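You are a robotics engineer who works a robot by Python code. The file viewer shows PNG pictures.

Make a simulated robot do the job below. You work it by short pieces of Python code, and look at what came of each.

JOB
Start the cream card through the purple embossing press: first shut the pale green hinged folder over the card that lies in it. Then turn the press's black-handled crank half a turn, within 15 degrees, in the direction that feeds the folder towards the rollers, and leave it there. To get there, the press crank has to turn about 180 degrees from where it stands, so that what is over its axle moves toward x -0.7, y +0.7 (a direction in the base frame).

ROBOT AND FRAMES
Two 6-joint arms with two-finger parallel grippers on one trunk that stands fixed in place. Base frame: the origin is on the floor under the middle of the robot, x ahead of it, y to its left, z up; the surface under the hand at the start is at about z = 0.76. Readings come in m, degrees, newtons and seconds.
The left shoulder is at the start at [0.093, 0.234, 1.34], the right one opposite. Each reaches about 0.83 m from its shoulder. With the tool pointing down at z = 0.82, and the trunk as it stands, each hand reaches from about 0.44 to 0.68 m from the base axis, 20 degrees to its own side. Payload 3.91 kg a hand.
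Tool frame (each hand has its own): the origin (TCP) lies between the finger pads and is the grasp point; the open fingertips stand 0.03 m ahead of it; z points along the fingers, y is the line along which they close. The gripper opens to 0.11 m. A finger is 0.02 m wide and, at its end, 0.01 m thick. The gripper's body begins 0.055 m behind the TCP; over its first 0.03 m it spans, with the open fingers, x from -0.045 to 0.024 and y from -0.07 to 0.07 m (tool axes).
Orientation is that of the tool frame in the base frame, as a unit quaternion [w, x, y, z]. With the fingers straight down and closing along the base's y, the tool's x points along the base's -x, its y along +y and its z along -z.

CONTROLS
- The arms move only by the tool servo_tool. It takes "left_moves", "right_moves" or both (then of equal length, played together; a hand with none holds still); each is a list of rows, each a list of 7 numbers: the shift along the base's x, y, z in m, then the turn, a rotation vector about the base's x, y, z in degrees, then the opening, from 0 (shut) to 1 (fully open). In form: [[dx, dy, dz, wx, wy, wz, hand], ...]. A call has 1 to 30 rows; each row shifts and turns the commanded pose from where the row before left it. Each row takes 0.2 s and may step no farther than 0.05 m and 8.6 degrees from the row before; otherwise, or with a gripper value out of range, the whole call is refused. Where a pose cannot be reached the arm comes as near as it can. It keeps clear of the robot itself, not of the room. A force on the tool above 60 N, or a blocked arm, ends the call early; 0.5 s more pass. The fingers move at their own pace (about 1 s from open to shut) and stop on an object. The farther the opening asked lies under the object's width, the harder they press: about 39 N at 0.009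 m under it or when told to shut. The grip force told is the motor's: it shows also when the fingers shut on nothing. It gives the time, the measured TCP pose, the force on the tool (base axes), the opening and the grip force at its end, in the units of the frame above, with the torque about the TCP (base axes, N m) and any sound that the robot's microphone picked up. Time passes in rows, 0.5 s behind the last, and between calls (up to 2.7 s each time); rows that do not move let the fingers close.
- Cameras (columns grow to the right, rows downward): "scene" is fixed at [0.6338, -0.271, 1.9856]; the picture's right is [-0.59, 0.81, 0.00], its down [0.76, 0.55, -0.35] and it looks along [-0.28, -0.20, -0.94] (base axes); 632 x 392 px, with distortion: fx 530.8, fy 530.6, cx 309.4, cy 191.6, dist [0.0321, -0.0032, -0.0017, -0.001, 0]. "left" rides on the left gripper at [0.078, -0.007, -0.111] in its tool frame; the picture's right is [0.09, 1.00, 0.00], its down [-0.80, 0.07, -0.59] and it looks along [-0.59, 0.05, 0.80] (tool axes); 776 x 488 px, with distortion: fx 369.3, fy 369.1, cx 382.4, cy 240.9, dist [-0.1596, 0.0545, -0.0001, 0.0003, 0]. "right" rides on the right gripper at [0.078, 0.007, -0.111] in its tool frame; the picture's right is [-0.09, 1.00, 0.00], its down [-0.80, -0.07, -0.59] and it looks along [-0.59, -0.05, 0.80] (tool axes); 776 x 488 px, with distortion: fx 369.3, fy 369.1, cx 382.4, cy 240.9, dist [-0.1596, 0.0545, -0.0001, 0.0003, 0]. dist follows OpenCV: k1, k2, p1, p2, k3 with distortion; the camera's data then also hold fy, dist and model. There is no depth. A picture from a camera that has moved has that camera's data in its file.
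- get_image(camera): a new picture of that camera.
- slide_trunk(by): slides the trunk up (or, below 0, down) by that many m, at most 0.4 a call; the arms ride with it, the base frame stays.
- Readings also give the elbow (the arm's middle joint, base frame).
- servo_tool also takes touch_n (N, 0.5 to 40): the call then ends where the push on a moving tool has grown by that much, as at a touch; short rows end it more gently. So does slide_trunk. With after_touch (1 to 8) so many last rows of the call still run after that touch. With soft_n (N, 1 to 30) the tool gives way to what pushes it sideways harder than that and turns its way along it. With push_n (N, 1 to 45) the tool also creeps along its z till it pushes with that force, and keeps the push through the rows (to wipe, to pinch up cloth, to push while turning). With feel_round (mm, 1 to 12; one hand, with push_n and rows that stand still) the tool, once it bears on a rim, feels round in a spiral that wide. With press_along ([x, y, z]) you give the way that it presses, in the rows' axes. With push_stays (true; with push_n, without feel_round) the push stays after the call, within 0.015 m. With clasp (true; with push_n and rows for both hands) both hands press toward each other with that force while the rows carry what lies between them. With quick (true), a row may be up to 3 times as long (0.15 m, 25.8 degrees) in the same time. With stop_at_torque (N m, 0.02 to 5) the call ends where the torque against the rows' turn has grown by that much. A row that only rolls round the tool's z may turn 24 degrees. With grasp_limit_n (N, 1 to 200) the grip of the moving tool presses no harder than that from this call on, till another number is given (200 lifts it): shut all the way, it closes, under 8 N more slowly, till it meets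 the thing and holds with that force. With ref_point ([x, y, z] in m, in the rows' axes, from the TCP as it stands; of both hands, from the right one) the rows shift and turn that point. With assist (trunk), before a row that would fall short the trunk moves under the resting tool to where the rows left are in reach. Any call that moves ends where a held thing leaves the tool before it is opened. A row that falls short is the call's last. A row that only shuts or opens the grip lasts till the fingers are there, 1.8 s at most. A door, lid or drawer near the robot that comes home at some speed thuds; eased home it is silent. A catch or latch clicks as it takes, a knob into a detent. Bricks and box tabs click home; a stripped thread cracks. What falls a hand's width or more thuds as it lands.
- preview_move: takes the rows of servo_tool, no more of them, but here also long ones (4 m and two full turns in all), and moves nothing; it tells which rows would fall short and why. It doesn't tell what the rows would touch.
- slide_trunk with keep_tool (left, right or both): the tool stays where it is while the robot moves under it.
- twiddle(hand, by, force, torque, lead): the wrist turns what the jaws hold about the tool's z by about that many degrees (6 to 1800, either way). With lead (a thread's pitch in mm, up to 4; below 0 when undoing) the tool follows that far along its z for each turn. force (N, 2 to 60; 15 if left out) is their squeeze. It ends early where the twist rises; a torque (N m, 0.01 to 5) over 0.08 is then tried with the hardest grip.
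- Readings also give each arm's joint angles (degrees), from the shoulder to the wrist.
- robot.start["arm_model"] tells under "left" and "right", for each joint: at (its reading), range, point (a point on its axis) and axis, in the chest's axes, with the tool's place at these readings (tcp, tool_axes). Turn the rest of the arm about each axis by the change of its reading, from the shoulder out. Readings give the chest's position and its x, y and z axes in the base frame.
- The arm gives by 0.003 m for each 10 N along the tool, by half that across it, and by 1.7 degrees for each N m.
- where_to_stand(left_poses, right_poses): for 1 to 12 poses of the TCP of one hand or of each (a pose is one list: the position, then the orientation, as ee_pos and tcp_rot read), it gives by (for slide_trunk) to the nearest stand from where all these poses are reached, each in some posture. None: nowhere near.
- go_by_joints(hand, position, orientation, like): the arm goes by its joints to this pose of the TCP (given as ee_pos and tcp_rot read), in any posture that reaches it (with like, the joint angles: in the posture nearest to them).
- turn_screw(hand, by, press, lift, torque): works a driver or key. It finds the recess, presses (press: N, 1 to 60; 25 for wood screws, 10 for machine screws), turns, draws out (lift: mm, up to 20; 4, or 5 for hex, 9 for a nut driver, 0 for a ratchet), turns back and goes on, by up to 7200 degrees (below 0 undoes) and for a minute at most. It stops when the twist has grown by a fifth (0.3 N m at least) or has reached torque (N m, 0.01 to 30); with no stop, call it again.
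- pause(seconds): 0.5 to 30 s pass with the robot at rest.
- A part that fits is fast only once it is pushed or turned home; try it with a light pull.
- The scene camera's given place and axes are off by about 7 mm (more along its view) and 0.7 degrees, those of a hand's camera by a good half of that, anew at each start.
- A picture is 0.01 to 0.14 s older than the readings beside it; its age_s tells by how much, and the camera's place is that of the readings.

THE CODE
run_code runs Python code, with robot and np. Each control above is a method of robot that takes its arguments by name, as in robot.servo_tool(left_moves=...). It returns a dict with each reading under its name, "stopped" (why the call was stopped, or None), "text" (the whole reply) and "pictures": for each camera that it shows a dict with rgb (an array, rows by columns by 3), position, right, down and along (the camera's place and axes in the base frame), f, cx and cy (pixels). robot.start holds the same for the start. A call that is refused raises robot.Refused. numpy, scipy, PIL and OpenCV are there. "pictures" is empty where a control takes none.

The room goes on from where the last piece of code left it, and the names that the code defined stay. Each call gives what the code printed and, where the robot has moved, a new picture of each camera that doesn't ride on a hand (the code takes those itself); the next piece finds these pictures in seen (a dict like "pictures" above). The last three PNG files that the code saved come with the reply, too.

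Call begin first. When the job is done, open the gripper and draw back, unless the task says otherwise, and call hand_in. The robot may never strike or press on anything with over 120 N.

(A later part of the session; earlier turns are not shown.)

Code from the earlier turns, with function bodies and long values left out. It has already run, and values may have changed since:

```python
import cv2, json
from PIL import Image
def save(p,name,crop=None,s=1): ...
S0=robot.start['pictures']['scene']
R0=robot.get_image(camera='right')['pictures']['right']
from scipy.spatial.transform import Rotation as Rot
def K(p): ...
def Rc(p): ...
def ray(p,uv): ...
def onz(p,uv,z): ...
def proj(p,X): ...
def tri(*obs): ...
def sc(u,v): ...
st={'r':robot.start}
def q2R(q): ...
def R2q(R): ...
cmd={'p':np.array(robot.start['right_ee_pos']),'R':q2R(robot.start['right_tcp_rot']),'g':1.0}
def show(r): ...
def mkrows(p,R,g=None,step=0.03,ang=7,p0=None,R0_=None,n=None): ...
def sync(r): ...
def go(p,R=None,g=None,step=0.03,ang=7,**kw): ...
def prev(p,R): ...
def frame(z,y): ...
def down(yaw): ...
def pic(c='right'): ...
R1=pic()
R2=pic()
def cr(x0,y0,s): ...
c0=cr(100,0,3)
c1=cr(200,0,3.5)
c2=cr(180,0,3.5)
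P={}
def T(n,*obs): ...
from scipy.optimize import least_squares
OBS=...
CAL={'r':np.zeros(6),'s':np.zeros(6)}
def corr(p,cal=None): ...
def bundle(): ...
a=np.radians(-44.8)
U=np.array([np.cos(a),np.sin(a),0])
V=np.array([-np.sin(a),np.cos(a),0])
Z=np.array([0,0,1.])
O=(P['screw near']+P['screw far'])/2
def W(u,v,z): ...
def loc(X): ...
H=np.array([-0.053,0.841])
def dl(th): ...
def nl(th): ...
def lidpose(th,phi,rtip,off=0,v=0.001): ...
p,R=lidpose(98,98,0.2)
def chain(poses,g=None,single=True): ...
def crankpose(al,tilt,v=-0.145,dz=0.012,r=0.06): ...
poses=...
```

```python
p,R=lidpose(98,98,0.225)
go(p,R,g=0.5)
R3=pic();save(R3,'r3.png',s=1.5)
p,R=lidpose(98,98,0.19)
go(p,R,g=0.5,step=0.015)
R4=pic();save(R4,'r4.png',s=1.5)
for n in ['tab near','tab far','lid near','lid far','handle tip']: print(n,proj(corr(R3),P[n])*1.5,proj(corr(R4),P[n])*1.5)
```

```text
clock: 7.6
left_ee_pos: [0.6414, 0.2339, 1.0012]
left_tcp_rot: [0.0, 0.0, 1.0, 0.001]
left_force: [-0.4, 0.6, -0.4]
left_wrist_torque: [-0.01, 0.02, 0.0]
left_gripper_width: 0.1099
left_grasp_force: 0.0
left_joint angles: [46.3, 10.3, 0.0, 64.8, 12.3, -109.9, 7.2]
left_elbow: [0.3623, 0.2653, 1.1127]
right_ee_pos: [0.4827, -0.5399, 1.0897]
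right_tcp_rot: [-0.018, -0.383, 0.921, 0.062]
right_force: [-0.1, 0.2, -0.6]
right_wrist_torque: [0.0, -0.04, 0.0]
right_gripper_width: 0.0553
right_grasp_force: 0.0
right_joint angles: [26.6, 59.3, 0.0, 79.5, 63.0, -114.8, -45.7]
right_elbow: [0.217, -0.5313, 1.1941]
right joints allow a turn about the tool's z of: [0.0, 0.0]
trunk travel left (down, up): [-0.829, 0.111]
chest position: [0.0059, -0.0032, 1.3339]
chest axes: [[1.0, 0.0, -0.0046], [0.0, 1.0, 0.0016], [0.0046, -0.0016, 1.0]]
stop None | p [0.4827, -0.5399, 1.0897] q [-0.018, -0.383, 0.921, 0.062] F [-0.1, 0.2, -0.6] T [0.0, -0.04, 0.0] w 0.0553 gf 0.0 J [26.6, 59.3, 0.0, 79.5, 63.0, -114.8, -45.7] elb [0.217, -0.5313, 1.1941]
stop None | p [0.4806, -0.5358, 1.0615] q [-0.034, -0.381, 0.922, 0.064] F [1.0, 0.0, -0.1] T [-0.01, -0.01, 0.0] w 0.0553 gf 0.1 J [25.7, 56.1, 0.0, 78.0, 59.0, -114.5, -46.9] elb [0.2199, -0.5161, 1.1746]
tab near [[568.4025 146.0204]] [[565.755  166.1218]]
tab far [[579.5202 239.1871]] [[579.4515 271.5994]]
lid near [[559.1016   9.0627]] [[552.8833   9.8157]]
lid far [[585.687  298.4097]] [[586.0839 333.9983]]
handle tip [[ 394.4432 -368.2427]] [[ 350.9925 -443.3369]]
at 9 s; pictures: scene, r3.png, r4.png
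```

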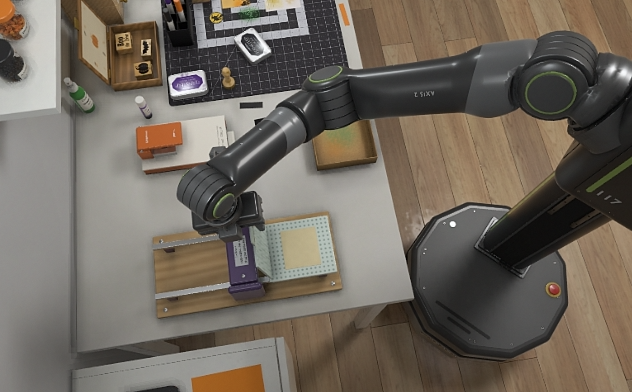

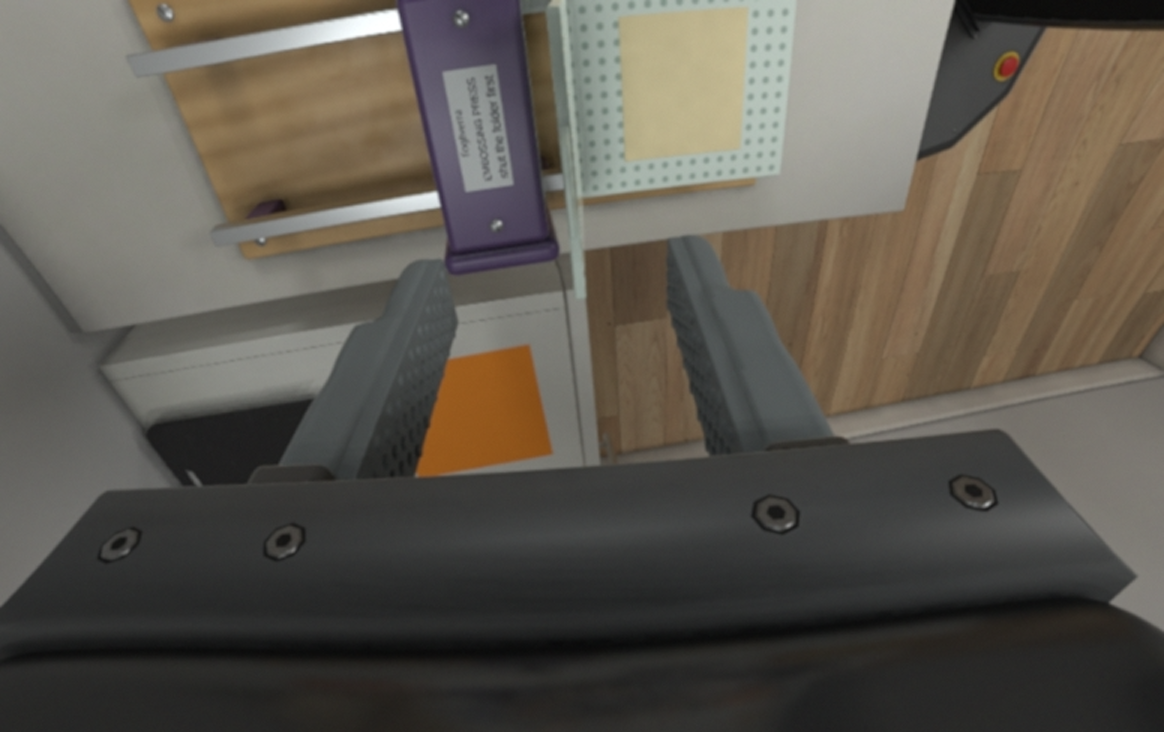

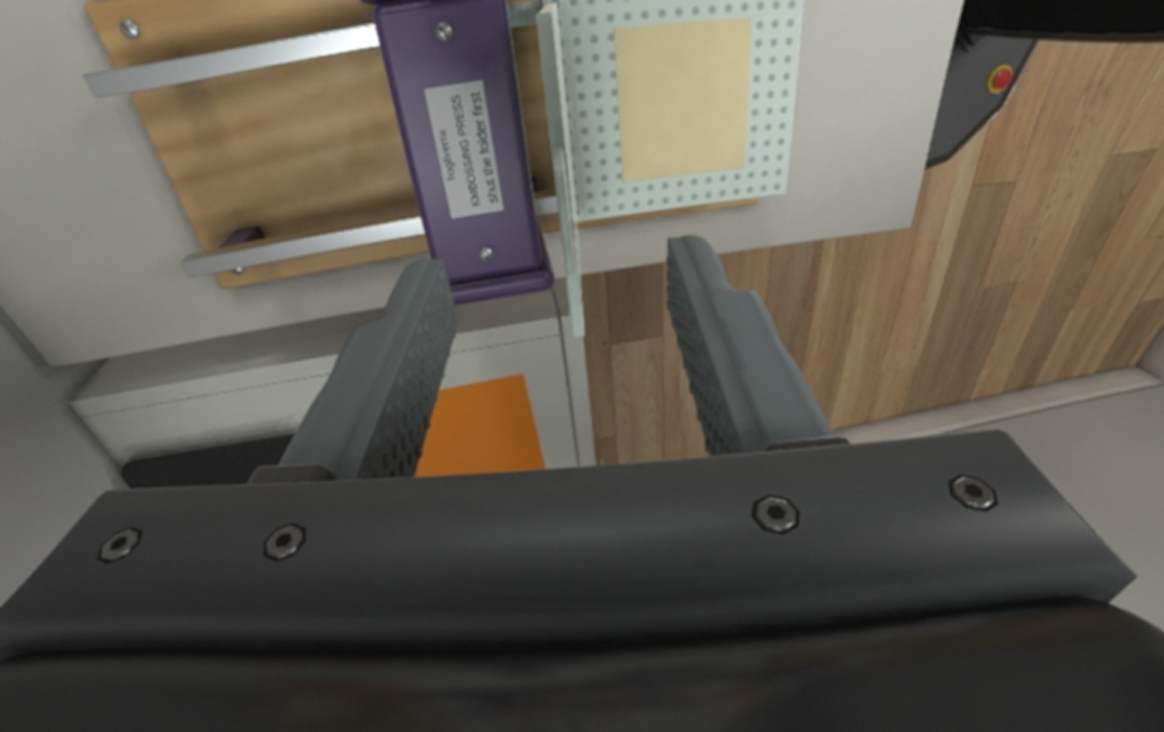

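```python
r=st['r'];print(cmd['p'],loc(r['right_ee_pos']))
def toolpt(r,x): return np.array(r['right_ee_pos'])+q2R(r['right_tcp_rot']).apply(x)
def mark(p,pts,name,crop=None,s=3,cal=True):
    im=p['rgb'];crop=crop or (0,0,im.shape[1],im.shape[0])
    im=cv2.resize(np.ascontiguousarray(im[crop[1]:crop[3],crop[0]:crop[2]]),None,fx=s,fy=s,interpolation=cv2.INTER_CUBIC)
    for X in pts:
        uv=proj(corr(p) if cal else p,X)[0];x=(uv[0]-crop[0]+.5)*s-.5;y=(uv[1]-crop[1]+.5)*s-.5
        if abs(x)<5000 and abs(y)<5000: cv2.circle(im,(int(round(x)),int(round(y))),3,(255,0,0),-1)
    Image.fromarray(im).save(name)
def tips(r): 
    w=r['right_gripper_width']/2
    return [toolpt(r,[x,y,0.03]) for x in(-.01,.01) for y in (-w,w)]
mark(R4,tips(r)+[P[n] for n in OBS],'a.png',(200,0,560,300),3.5)
p,R=lidpose(98,88,0.19)
r=go(p,R,g=0.5,step=0.015)
R5=pic();mark(R5,tips(r)+[P[n] for n in OBS],'b.png',(200,0,560,300),3.5)
print(p,R2q(R))
```

```text
[ 0.4805 -0.5365  1.0589] [-0.0228  0.0015  1.0615]
stop None | p [0.4768, -0.5311, 1.0611] q [0.0, -0.383, 0.924, -0.017] F [0.3, 0.2, 1.2] T [0.02, -0.01, -0.03] w 0.0553 gf 0.0 J [19.8, 58.1, 0.0, 88.9, 56.7, -107.9, -41.5] elb [0.1918, -0.527, 1.1725]
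[ 0.4768 -0.5328  1.0591] [np.float64(0.006706878163005923), np.float64(-0.3842367926207865), np.float64(0.9230696077252455), np.float64(-0.016112239936108545)]
at 10 s; pictures: scene, a.png, b.png
```

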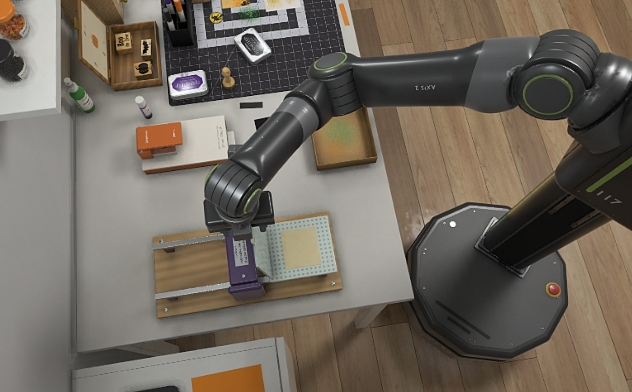

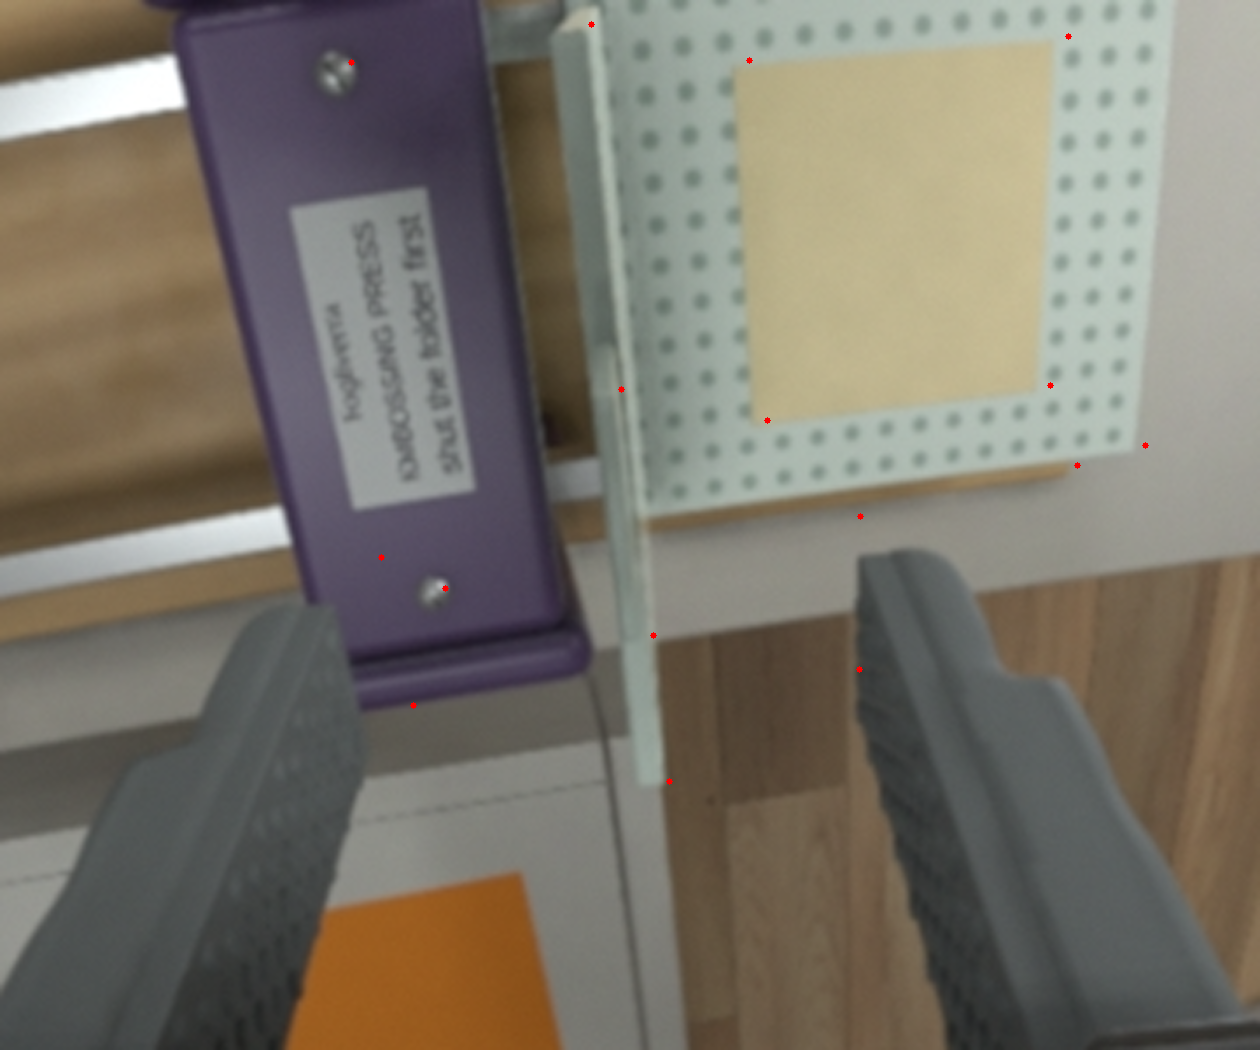

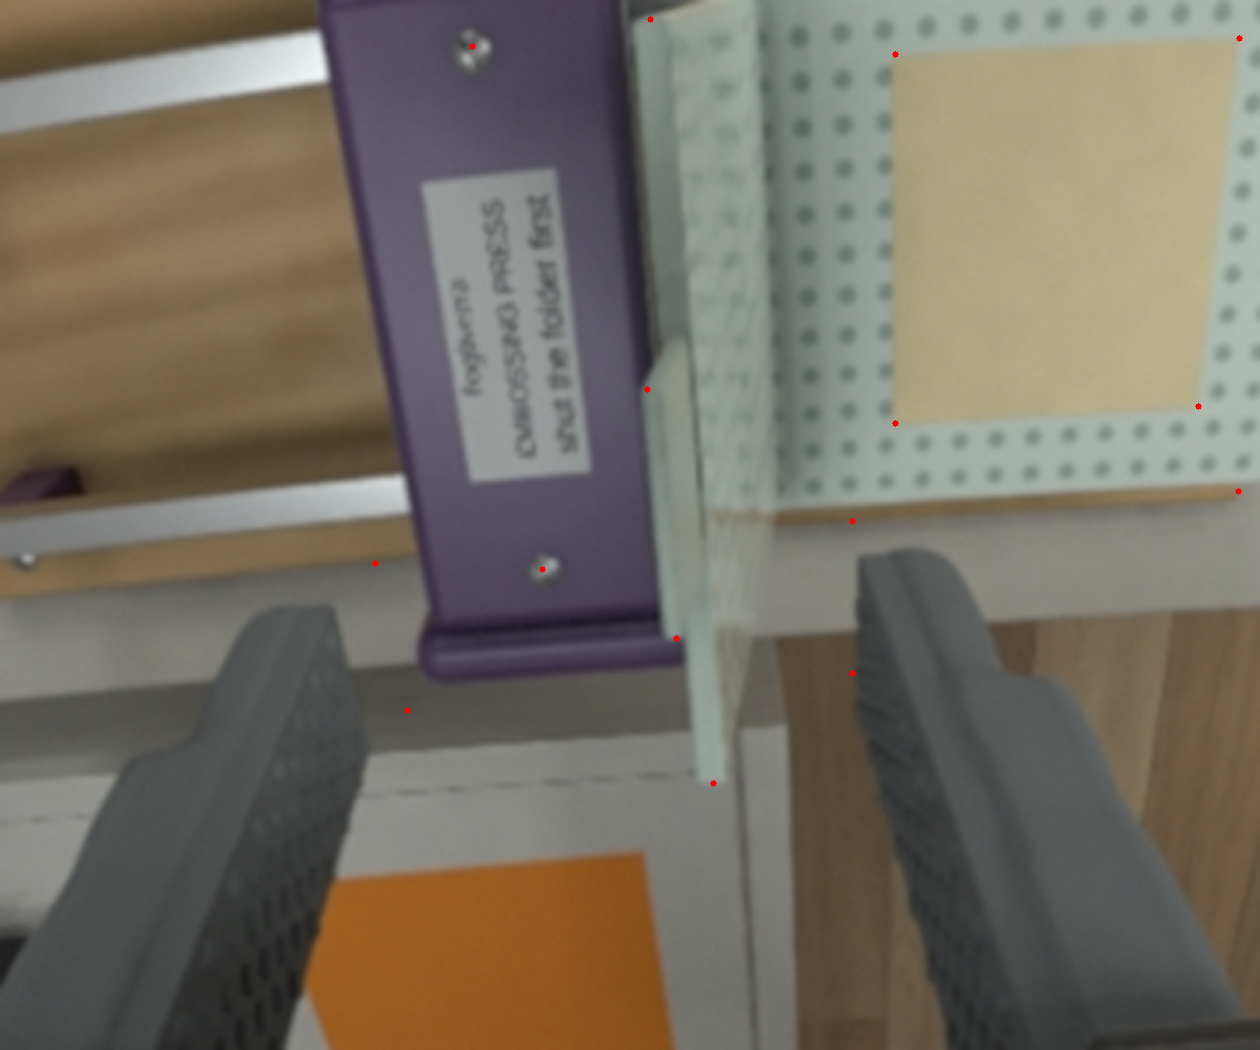

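```python
save(R2,'a.png',(180,130,580,330),3.5)
c5=cr(200,0,3.5)
def toolray(p,r,uv):
    o,d=ray(corr(p),uv);Rt=q2R(r['right_tcp_rot']).inv()
    return Rt.apply(o-np.array(r['right_ee_pos'])),Rt.apply(d)
r=st['r']
for uv,y in [(c5(332,607),-1),(c5(366,745),-1),(c5(859,556),1),(c5(857,705),1)]:
    o,d=toolray(R5,r,uv);t=(y*0.0553/2-o[1])/d[1];print(o+t*d)
for uv,y in [(c2(165,631),-1),(c2(217,772),-1),(c2(1182,540),1),(c2(1165,692),1)]:
    o,d=toolray(R5,r,uv);t=(y*0.1101/2-o[1])/d[1];print(o+t*d)
print(o)
```

```text
[ 0.0149 -0.0277  0.0087]
[-0.0017 -0.0277  0.0089]
[0.0079 0.0277 0.0251]
[-0.012   0.0277  0.0257]
[ 0.0132 -0.0551  0.0128]
[-0.0053 -0.0551  0.0132]
[0.0096 0.0551 0.0209]
[-0.0094  0.0551  0.0204]
[ 0.0696  0.0065 -0.1085]
at 10 s; pictures: a.png
```

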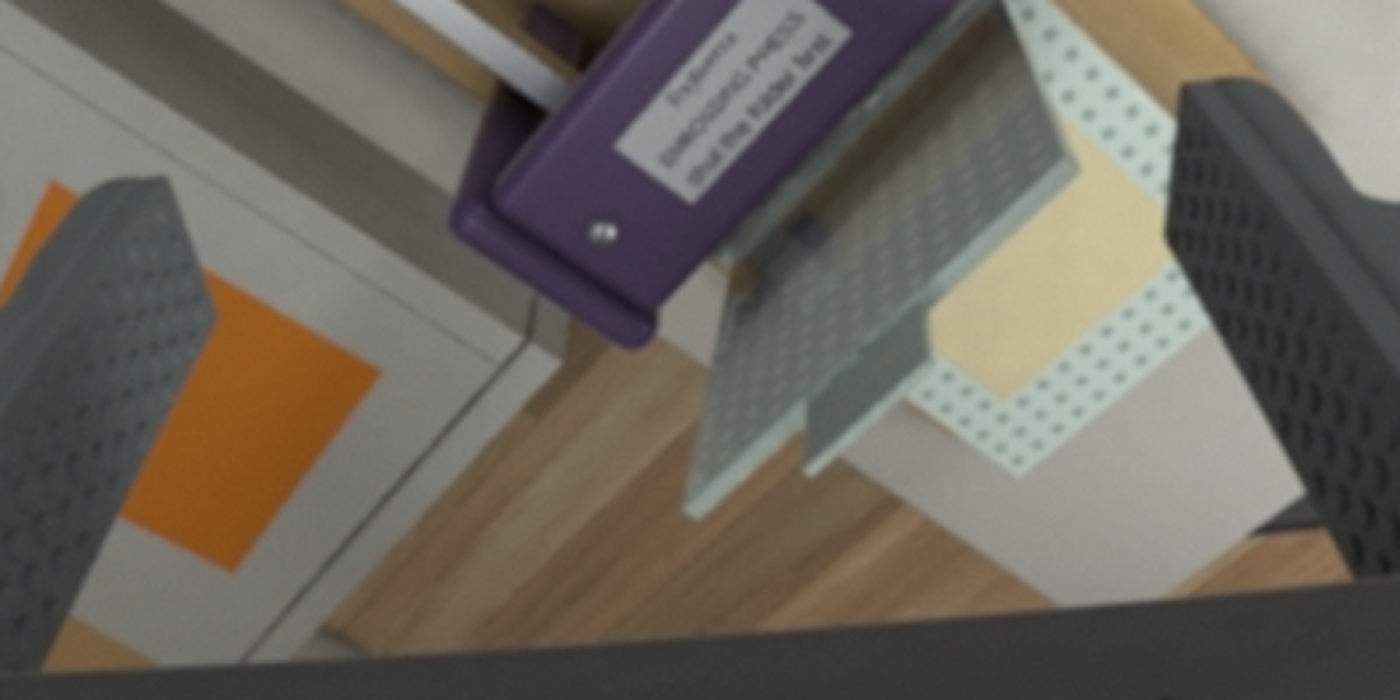

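```python
TIP=0.017
def lidpose(th,phi,rtip,off=0,v=0.001):
    tip=W(H[0],v,H[1])+rtip*dl(th)+off*nl(phi)
    R=frame(-dl(phi),-nl(phi))
    return tip+TIP*dl(phi),R
def tips(r): 
    w=r['right_gripper_width']/2
    return [toolpt(r,[x,y-0.0017,TIP]) for x in(-.007,.012) for y in (-w,w)]
def hold(t=0.5):
    r=robot.pause(seconds=t);st['r']=r;return r
r=hold();sync(r);show(r)
p,R=lidpose(97.5,90,0.147,off=-0.0015)
r=go(p,R,g=0.35,step=0.008,touch_n=4)
r=hold();print(loc(p),loc(r['right_ee_pos']))
R6=pic();mark(R6,tips(r)+[P[n] for n in OBS],'b.png',(200,0,560,330),3)
```

```text
stop None | p [0.4763, -0.5311, 1.0613] q [-0.001, -0.383, 0.924, -0.016] F [-0.5, 0.1, -0.4] T [0.02, -0.02, 0.01] w 0.0553 gf 0.0 J [19.8, 58.2, 0.0, 88.9, 56.7, -107.9, -41.5] elb [0.1918, -0.527, 1.1725]
stop None | p [0.4709, -0.5278, 1.0045] q [-0.002, -0.388, 0.922, 0.003] F [0.3, -0.3, 0.5] T [0.02, 0.02, -0.02] w 0.0381 gf 0.0 J [16.8, 53.3, 0.0, 85.0, 53.0, -103.3, -45.5] elb [0.1824, -0.5112, 1.1424]
[-0.0353  0.001   1.0037] [-0.0354  0.0002  1.0048]
at 13 s; pictures: scene, b.png
```

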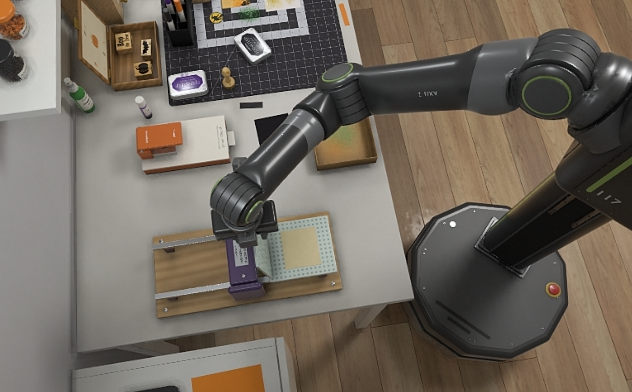

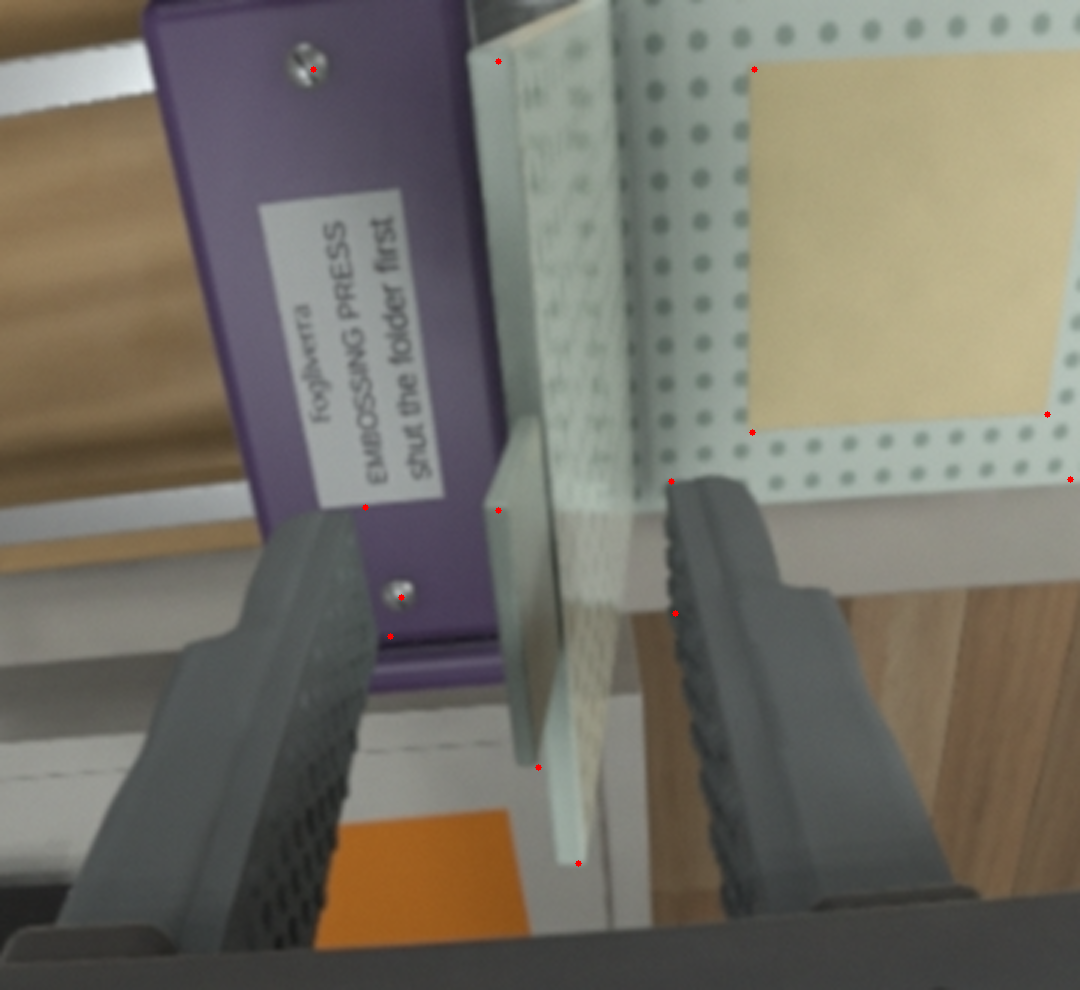

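```python
def path(poses,g=None,**kw):
    rows=chain(poses,g)
    if g is not None: cmd['g']=g
    r=robot.servo_tool(right_moves=rows,**kw);st['r']=r
    if r['stopped'] or np.linalg.norm(np.array(r['right_ee_pos'])-poses[-1][0])>0.005: print(r['text']);sync(r)
    else: cmd['p'],cmd['R']=np.array(poses[-1][0]),poses[-1][1]
    show(r);print('loc',loc(r['right_ee_pos']),'aim',loc(poses[-1][0]));return r
r=go(cmd['p'],g=0.15)
r=hold()
r=path([lidpose(t,min(t,90),0.147,off=-0.001) for t in np.arange(95,69,-2.5)],touch_n=5)
r=hold()
R7=pic();mark(R7,tips(r),'b.png',(150,0,620,330),2.5)
```

```text
stop None | p [0.4706, -0.5278, 1.0044] q [-0.002, -0.386, 0.922, -0.002] F [0.0, -0.1, -0.2] T [0.0, 0.04, -0.02] w 0.0162 gf 0.1 J [16.6, 53.3, 0.0, 85.3, 52.6, -103.1, -45.3] elb [0.1794, -0.509, 1.1441]
stop None | p [0.4201, -0.4739, 0.9956] q [0.064, -0.38, 0.909, -0.159] F [0.3, -0.2, 0.3] T [-0.03, 0.0, 0.03] w 0.0162 gf 0.2 J [-0.4, 50.9, 0.0, 114.6, 35.4, -95.6, -29.1] elb [0.0996, -0.5059, 1.1135]
loc [-0.1093  0.0028  0.9956] aim [-0.11    0.001   0.9948]
at 19 s; pictures: scene, b.png
```

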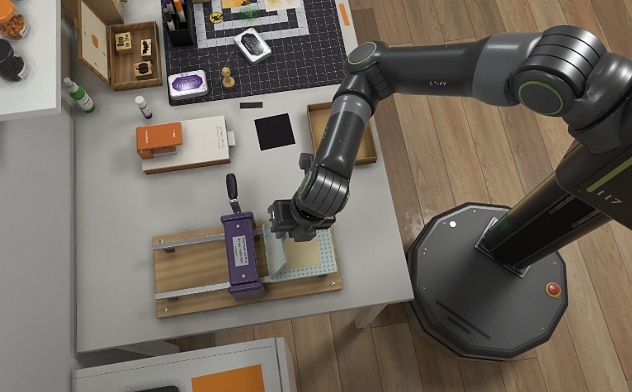

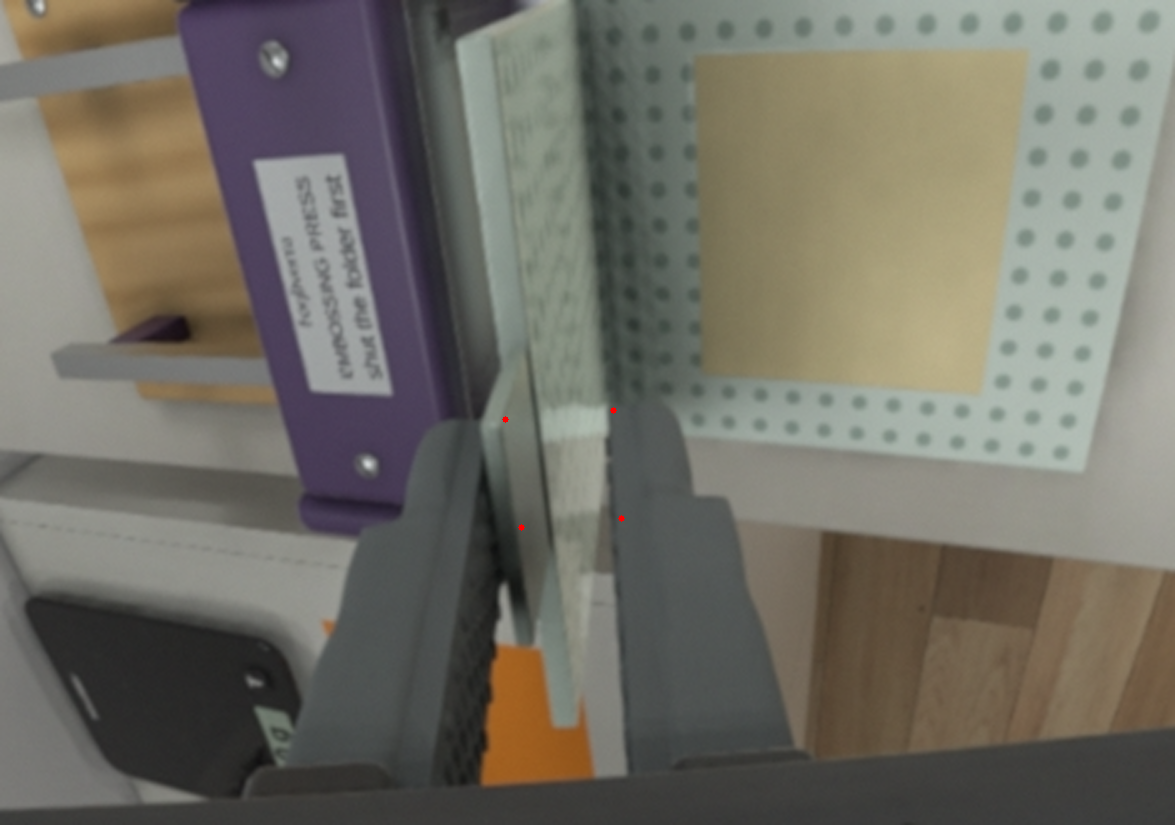

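```python
r=path([lidpose(t,max(t,32),0.147,off=-0.001) for t in np.arange(67.5,29,-2.5)],touch_n=5)
r=hold();show(r)
R8=pic();mark(R8,tips(r),'b.png',(150,0,620,330),2.5)
```

```text
clock: 23.4
left_ee_pos: [0.6405, 0.2361, 1.0011]
left_tcp_rot: [0.0, 0.0, 1.0, 0.001]
left_force: [-0.1, -0.3, -0.1]
left_wrist_torque: [0.01, -0.03, 0.02]
left_gripper_width: 0.1099
left_grasp_force: 0.2
left_joint angles: [46.5, 10.3, 0.0, 64.3, 12.2, -109.6, 7.2]
left_elbow: [0.3604, 0.267, 1.112]
right_ee_pos: [0.3721, -0.4281, 0.9524]
right_tcp_rot: [0.154, -0.351, 0.845, -0.372]
right_force: [0.3, 1.7, 0.0]
right_wrist_torque: [0.03, 0.01, -0.02]
right_gripper_width: 0.0162
right_grasp_force: 0.1
right_joint angles: [-17.8, 22.5, 0.0, 125.6, -15.0, -76.3, -36.6]
right_elbow: [-0.0102, -0.3643, 1.0216]
right joints allow a turn about the tool's z of: [200.0, -130.0]
trunk travel left (down, up): [-0.829, 0.111]
chest position: [0.0042, -0.0011, 1.3333]
chest axes: [[1.0, 0.0001, -0.0032], [-0.0001, 1.0, 0.0003], [0.0032, -0.0003, 1.0]]
stopped in row 13 (right hand): the force on the tool changed by as much as was asked; the commanded pose now lies on the row's line, as far along as the tool got
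stop stopped in row 13 (right hand): the force on the tool changed by as much as was asked; the commanded pose now lies on the row's line, as far along as the tool got | p [0.3721, -0.4281, 0.9524] q [0.154, -0.351, 0.845, -0.372] F [0.3, 1.7, 0.0] T [0.03, 0.01, -0.02] w 0.0162 gf 0.1 J [-17.8, 22.5, 0.0, 125.6, -15.0, -76.3, -36.6] elb [-0.0102, -0.3643, 1.0216]
loc [-0.1756  0.0015  0.9524] aim [-0.1953  0.001   0.9227]
stop None | p [0.3719, -0.4281, 0.9523] q [0.154, -0.351, 0.845, -0.372] F [-0.1, 1.2, 1.1] T [0.02, 0.02, 0.01] w 0.0162 gf 0.4 J [-17.9, 22.5, 0.0, 125.6, -14.9, -76.2, -36.6] elb [-0.0134, -0.366, 1.0216]
at 24 s; pictures: scene, b.png
```

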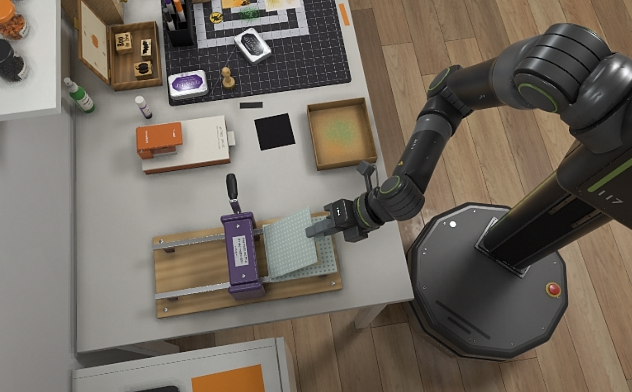

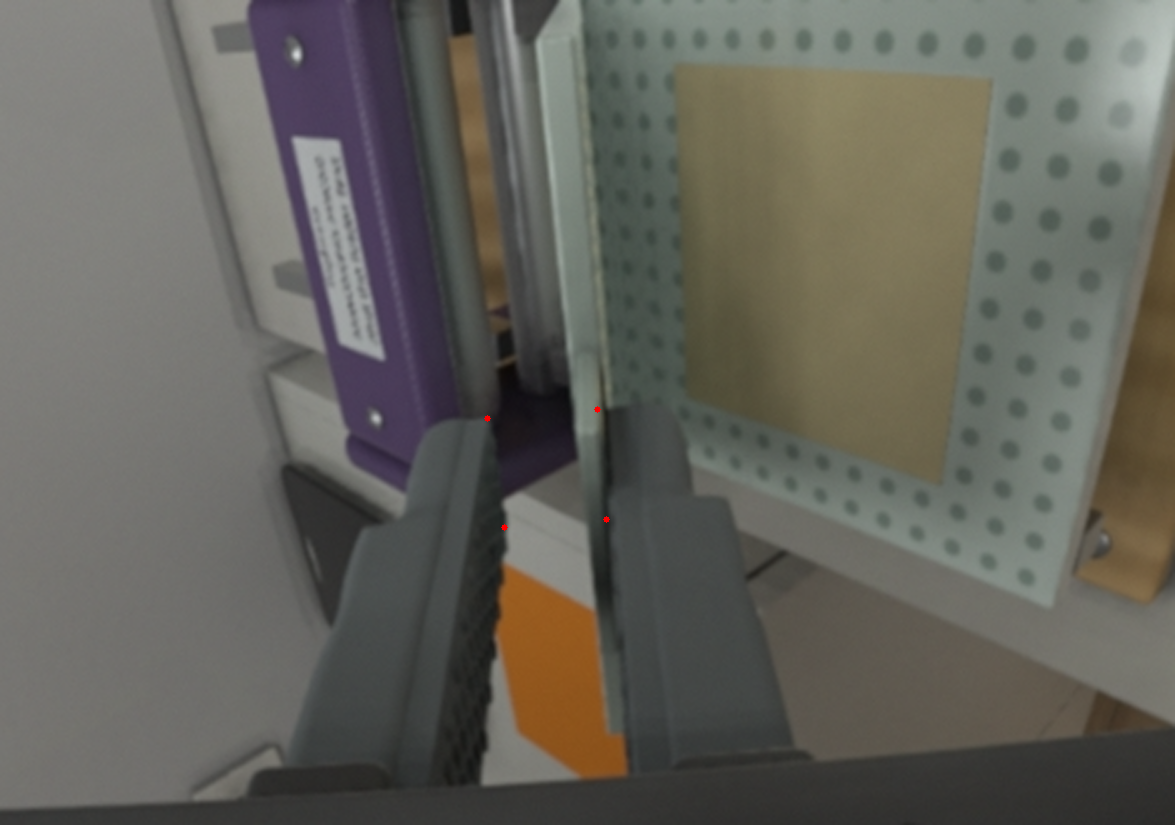

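```python
r=hold(2);show(r);sync(r)
print(cmd['R'].inv().apply(r['right_force']))
l=loc(r['right_ee_pos']);print(np.hypot(l[0]-H[0],l[2]-H[1]),np.degrees(np.arctan2(l[2]-H[1],-(l[0]-H[0]))))
mark(R8,tips(r),'a.png',(340,110,460,310),6)
p,R=lidpose(42.5,42.5,0.151,off=-0.001)
r=go(p,R,step=0.002)
r=hold(2);show(r);print(cmd['R'].inv().apply(r['right_force']))
R9=pic();mark(R9,tips(r),'b.png',(340,110,460,310),6)
```

```text
stop None | p [0.372, -0.4281, 0.9526] q [0.154, -0.351, 0.845, -0.372] F [0.2, 1.3, 1.4] T [0.01, -0.01, 0.0] w 0.0162 gf 0.2 J [-17.9, 22.7, 0.0, 125.6, -14.8, -76.4, -36.5] elb [-0.014, -0.368, 1.0229]
[-1.0607 -0.5086 -1.5187]
0.16586316013592897 42.28693239757548
stop None | p [0.3707, -0.4287, 0.9526] q [0.154, -0.352, 0.845, -0.371] F [-0.4, -0.3, 0.5] T [-0.02, 0.0, 0.0] w 0.0162 gf 0.3 J [-18.2, 22.6, 0.0, 125.9, -15.0, -76.3, -36.6] elb [-0.0127, -0.3651, 1.0247]
stop None | p [0.3709, -0.4286, 0.9527] q [0.155, -0.353, 0.845, -0.372] F [-0.6, 0.6, 0.7] T [0.02, -0.01, 0.02] w 0.0162 gf 0.3 J [-18.2, 22.5, 0.0, 125.9, -15.0, -76.3, -36.6] elb [-0.0129, -0.3649, 1.0223]
[-0.003   0.0572 -1.0985]
at 29 s; pictures: scene, a.png, b.png
```

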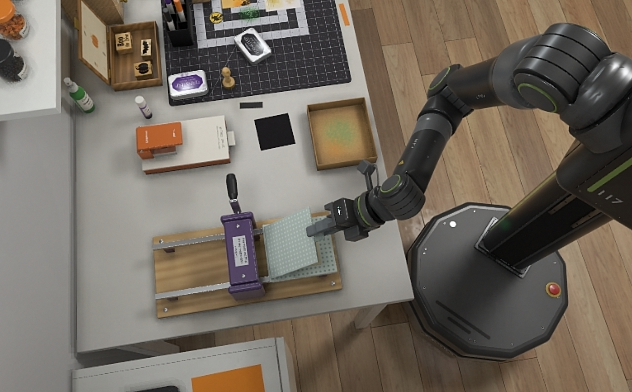

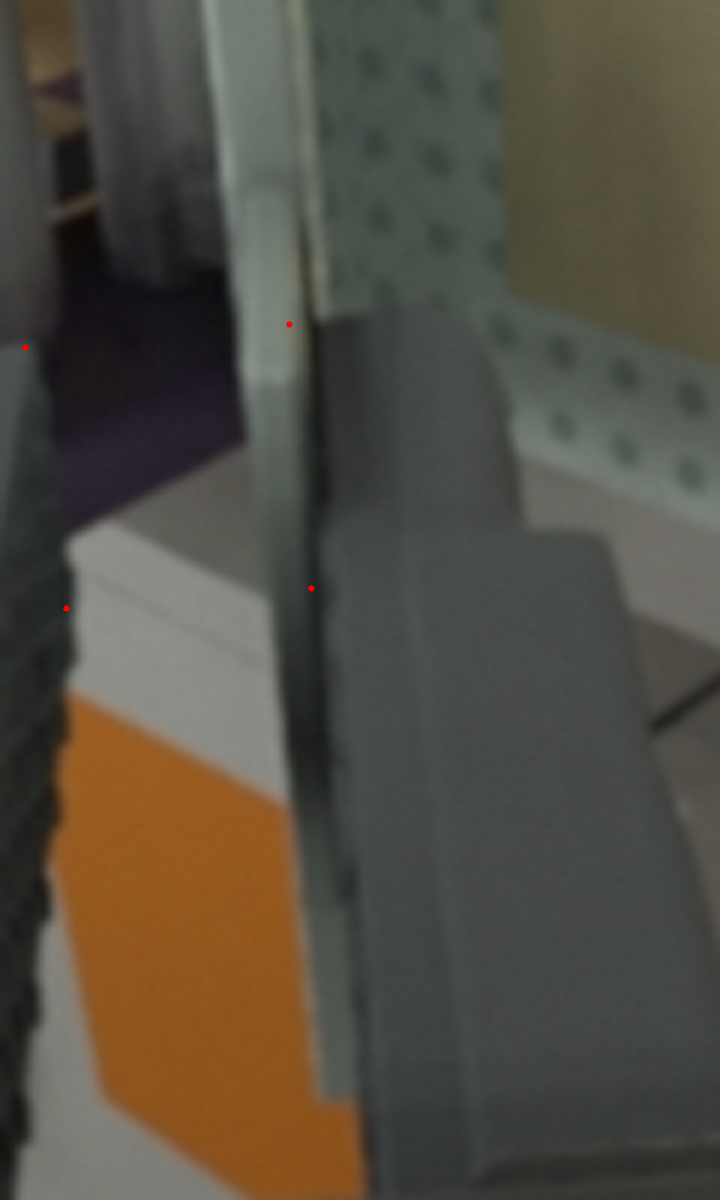

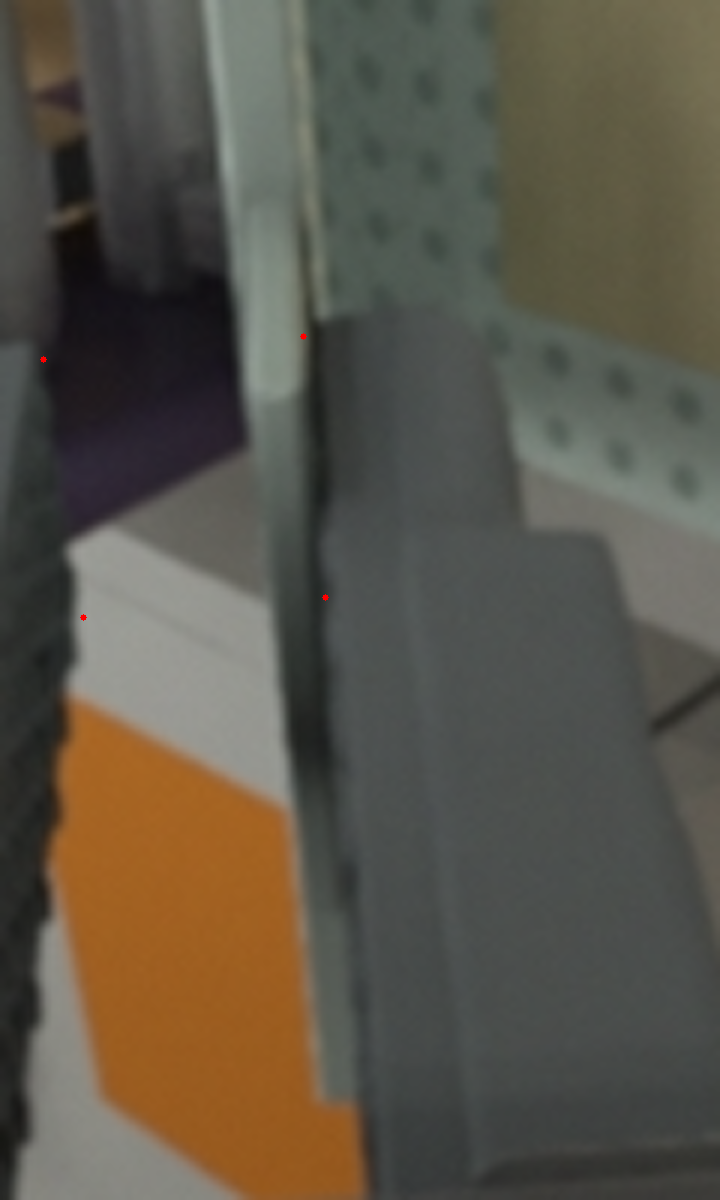

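```python
p,R=lidpose(42.5,42.5,0.156,off=-0.001)
r=go(p,R,step=0.002)
r=hold(2);show(r);print(cmd['R'].inv().apply(r['right_force']))
def polar(r):
    l=loc(r['right_ee_pos']);print('TCP radius',np.hypot(l[0]-H[0],l[2]-H[1]),'ang',np.degrees(np.arctan2(l[2]-H[1],-(l[0]-H[0]))),'v',l[1])
polar(r)
R10=pic();mark(R10,tips(r),'b.png',(340,110,460,310),6)
```

```text
stop None | p [0.3674, -0.4243, 0.9566] q [0.155, -0.353, 0.845, -0.372] F [-0.6, 0.3, -0.1] T [-0.01, 0.0, -0.02] w 0.0162 gf 0.0 J [-18.4, 22.3, 0.0, 127.0, -15.1, -77.2, -36.9] elb [-0.0172, -0.3665, 1.02]
stop None | p [0.3674, -0.4245, 0.9565] q [0.155, -0.353, 0.845, -0.372] F [-0.2, -0.1, -0.3] T [0.0, 0.02, -0.01] w 0.0162 gf 0.6 J [-18.3, 22.3, 0.0, 127.0, -15.1, -77.2, -36.9] elb [-0.0172, -0.3665, 1.02]
[0.2119 0.2695 0.15  ]
TCP radius 0.17278152352118914 ang 41.94941592009051 v 0.0007581353592037011
at 32 s; pictures: scene, b.png
```

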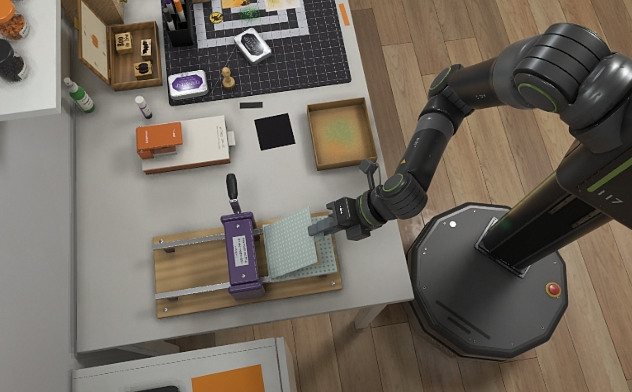

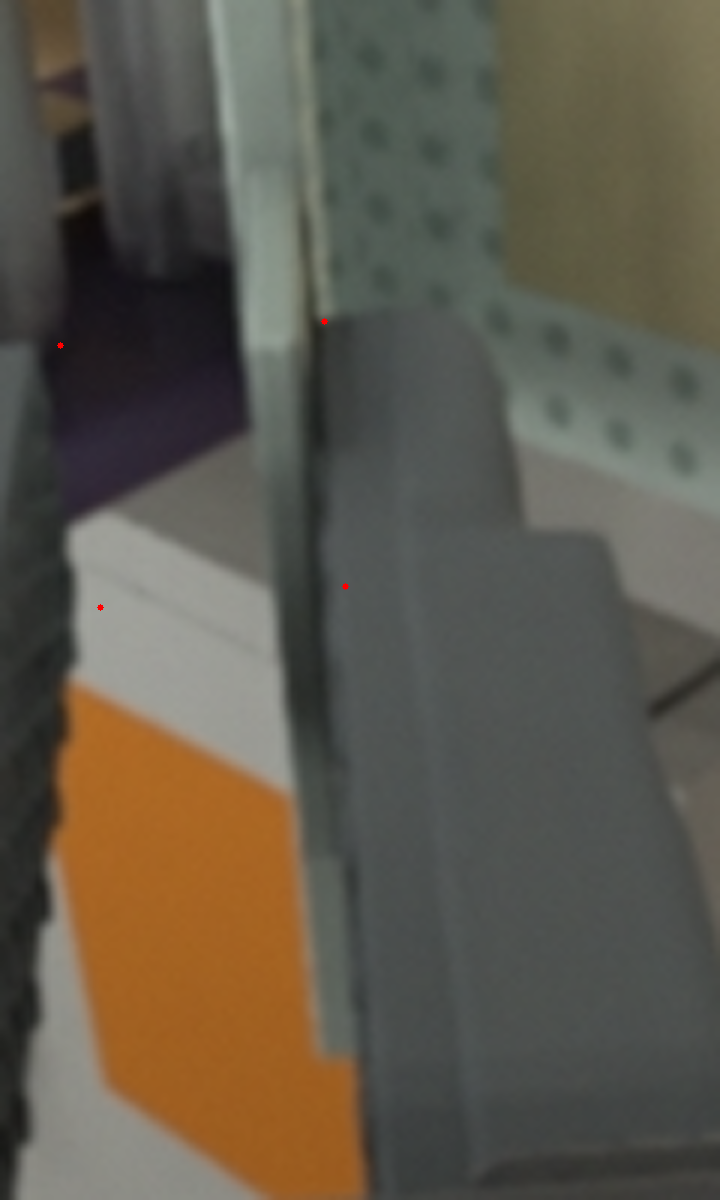

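```python
TIP=0.026
def restpose(th,phi,s,gap=0.016,v=0.001):
    Tt=W(H[0],v,H[1])+0.165*dl(th)-0.0015*nl(th)
    return Tt+(gap/2)*nl(phi)+(TIP-s)*dl(phi),frame(-dl(phi),-nl(phi))
print(loc(cmd['p']),loc(restpose(40,42.5,0.018)[0]))
poses=[restpose(t,max(t+2.5,28),np.interp(t,[0,12,40],[0.009,0.013,0.018])) for t in np.arange(38,11,-2)]
print(robot.preview_move(right_moves=chain(poses))['text'])
r=path(poses,touch_n=4)
r=hold(1);show(r);polar(r)
R11=pic();mark(R11,[],'b.png',(150,0,620,330),2.5)
```

```text
[-0.1812  0.001   0.9571] [-0.1809  0.001   0.9572]
every row is in reach
stop None | p [0.3376, -0.397, 0.887] q [0.199, -0.327, 0.791, -0.477] F [0.6, 0.0, -0.7] T [0.01, 0.05, -0.02] w 0.0162 gf 0.2 J [-27.8, 3.7, 0.0, 112.8, -48.7, -44.3, -24.5] elb [-0.0695, -0.2483, 1.0163]
loc [-0.222  -0.0007  0.887 ] aim [-0.2224  0.001   0.887 ]
stop None | p [0.3378, -0.3971, 0.887] q [0.199, -0.327, 0.791, -0.477] F [-0.3, 0.5, 0.3] T [0.01, 0.02, 0.01] w 0.0162 gf 0.2 J [-27.7, 3.7, 0.0, 112.7, -48.7, -44.3, -24.5] elb [-0.0667, -0.2504, 1.0166]
TCP radius 0.1749690317019222 ang 15.242425466008507 v -0.0006567990746180518
at 37 s; pictures: scene, b.png
```

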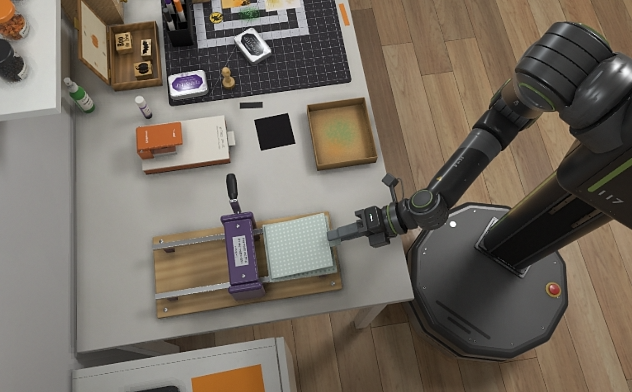

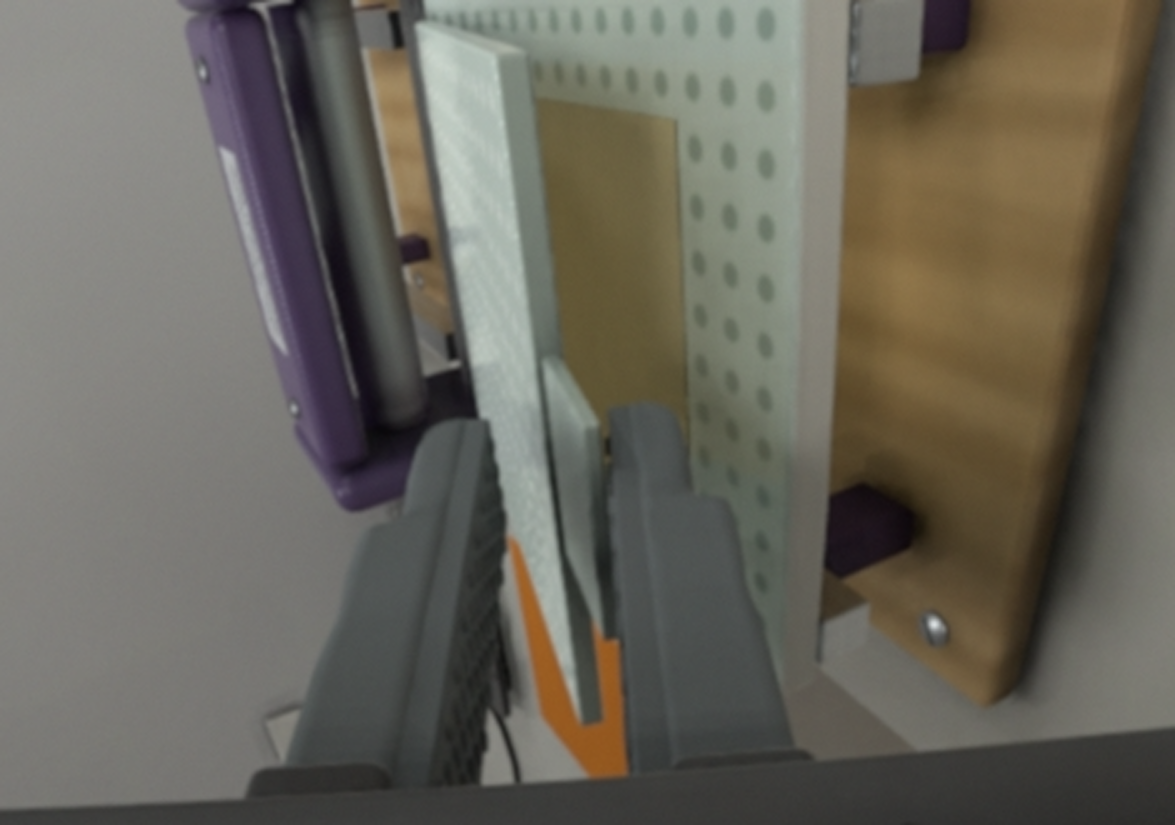

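```python
poses=[restpose(t,28,np.interp(t,[0,12,40],[0.009,0.013,0.018])) for t in np.arange(11,-1.6,-0.5)]
r=path(poses,touch_n=3)
r=hold(1);show(r);polar(r)
R12=pic();mark(R12,[],'b.png',(150,0,620,330),2.5)
```

```text
stop None | p [0.3324, -0.3912, 0.8486] q [0.199, -0.327, 0.791, -0.477] F [0.0, 0.7, -0.8] T [0.01, 0.05, 0.03] w 0.0162 gf 0.4 J [-27.4, 2.2, 0.0, 105.0, -56.4, -39.5, -16.1] elb [-0.0682, -0.2426, 1.0142]
loc [-0.2298 -0.0003  0.8486] aim [-0.2292  0.001   0.8502]
stop None | p [0.3324, -0.3912, 0.849] q [0.199, -0.327, 0.791, -0.477] F [-1.2, -0.6, -0.3] T [-0.01, 0.01, 0.01] w 0.0162 gf 0.1 J [-27.4, 2.2, 0.0, 105.1, -56.4, -39.5, -16.2] elb [-0.0682, -0.2426, 1.0142]
TCP radius 0.17698391021306 ang 2.590757932583964 v -0.0002753564628559916
at 44 s; pictures: scene, b.png
```

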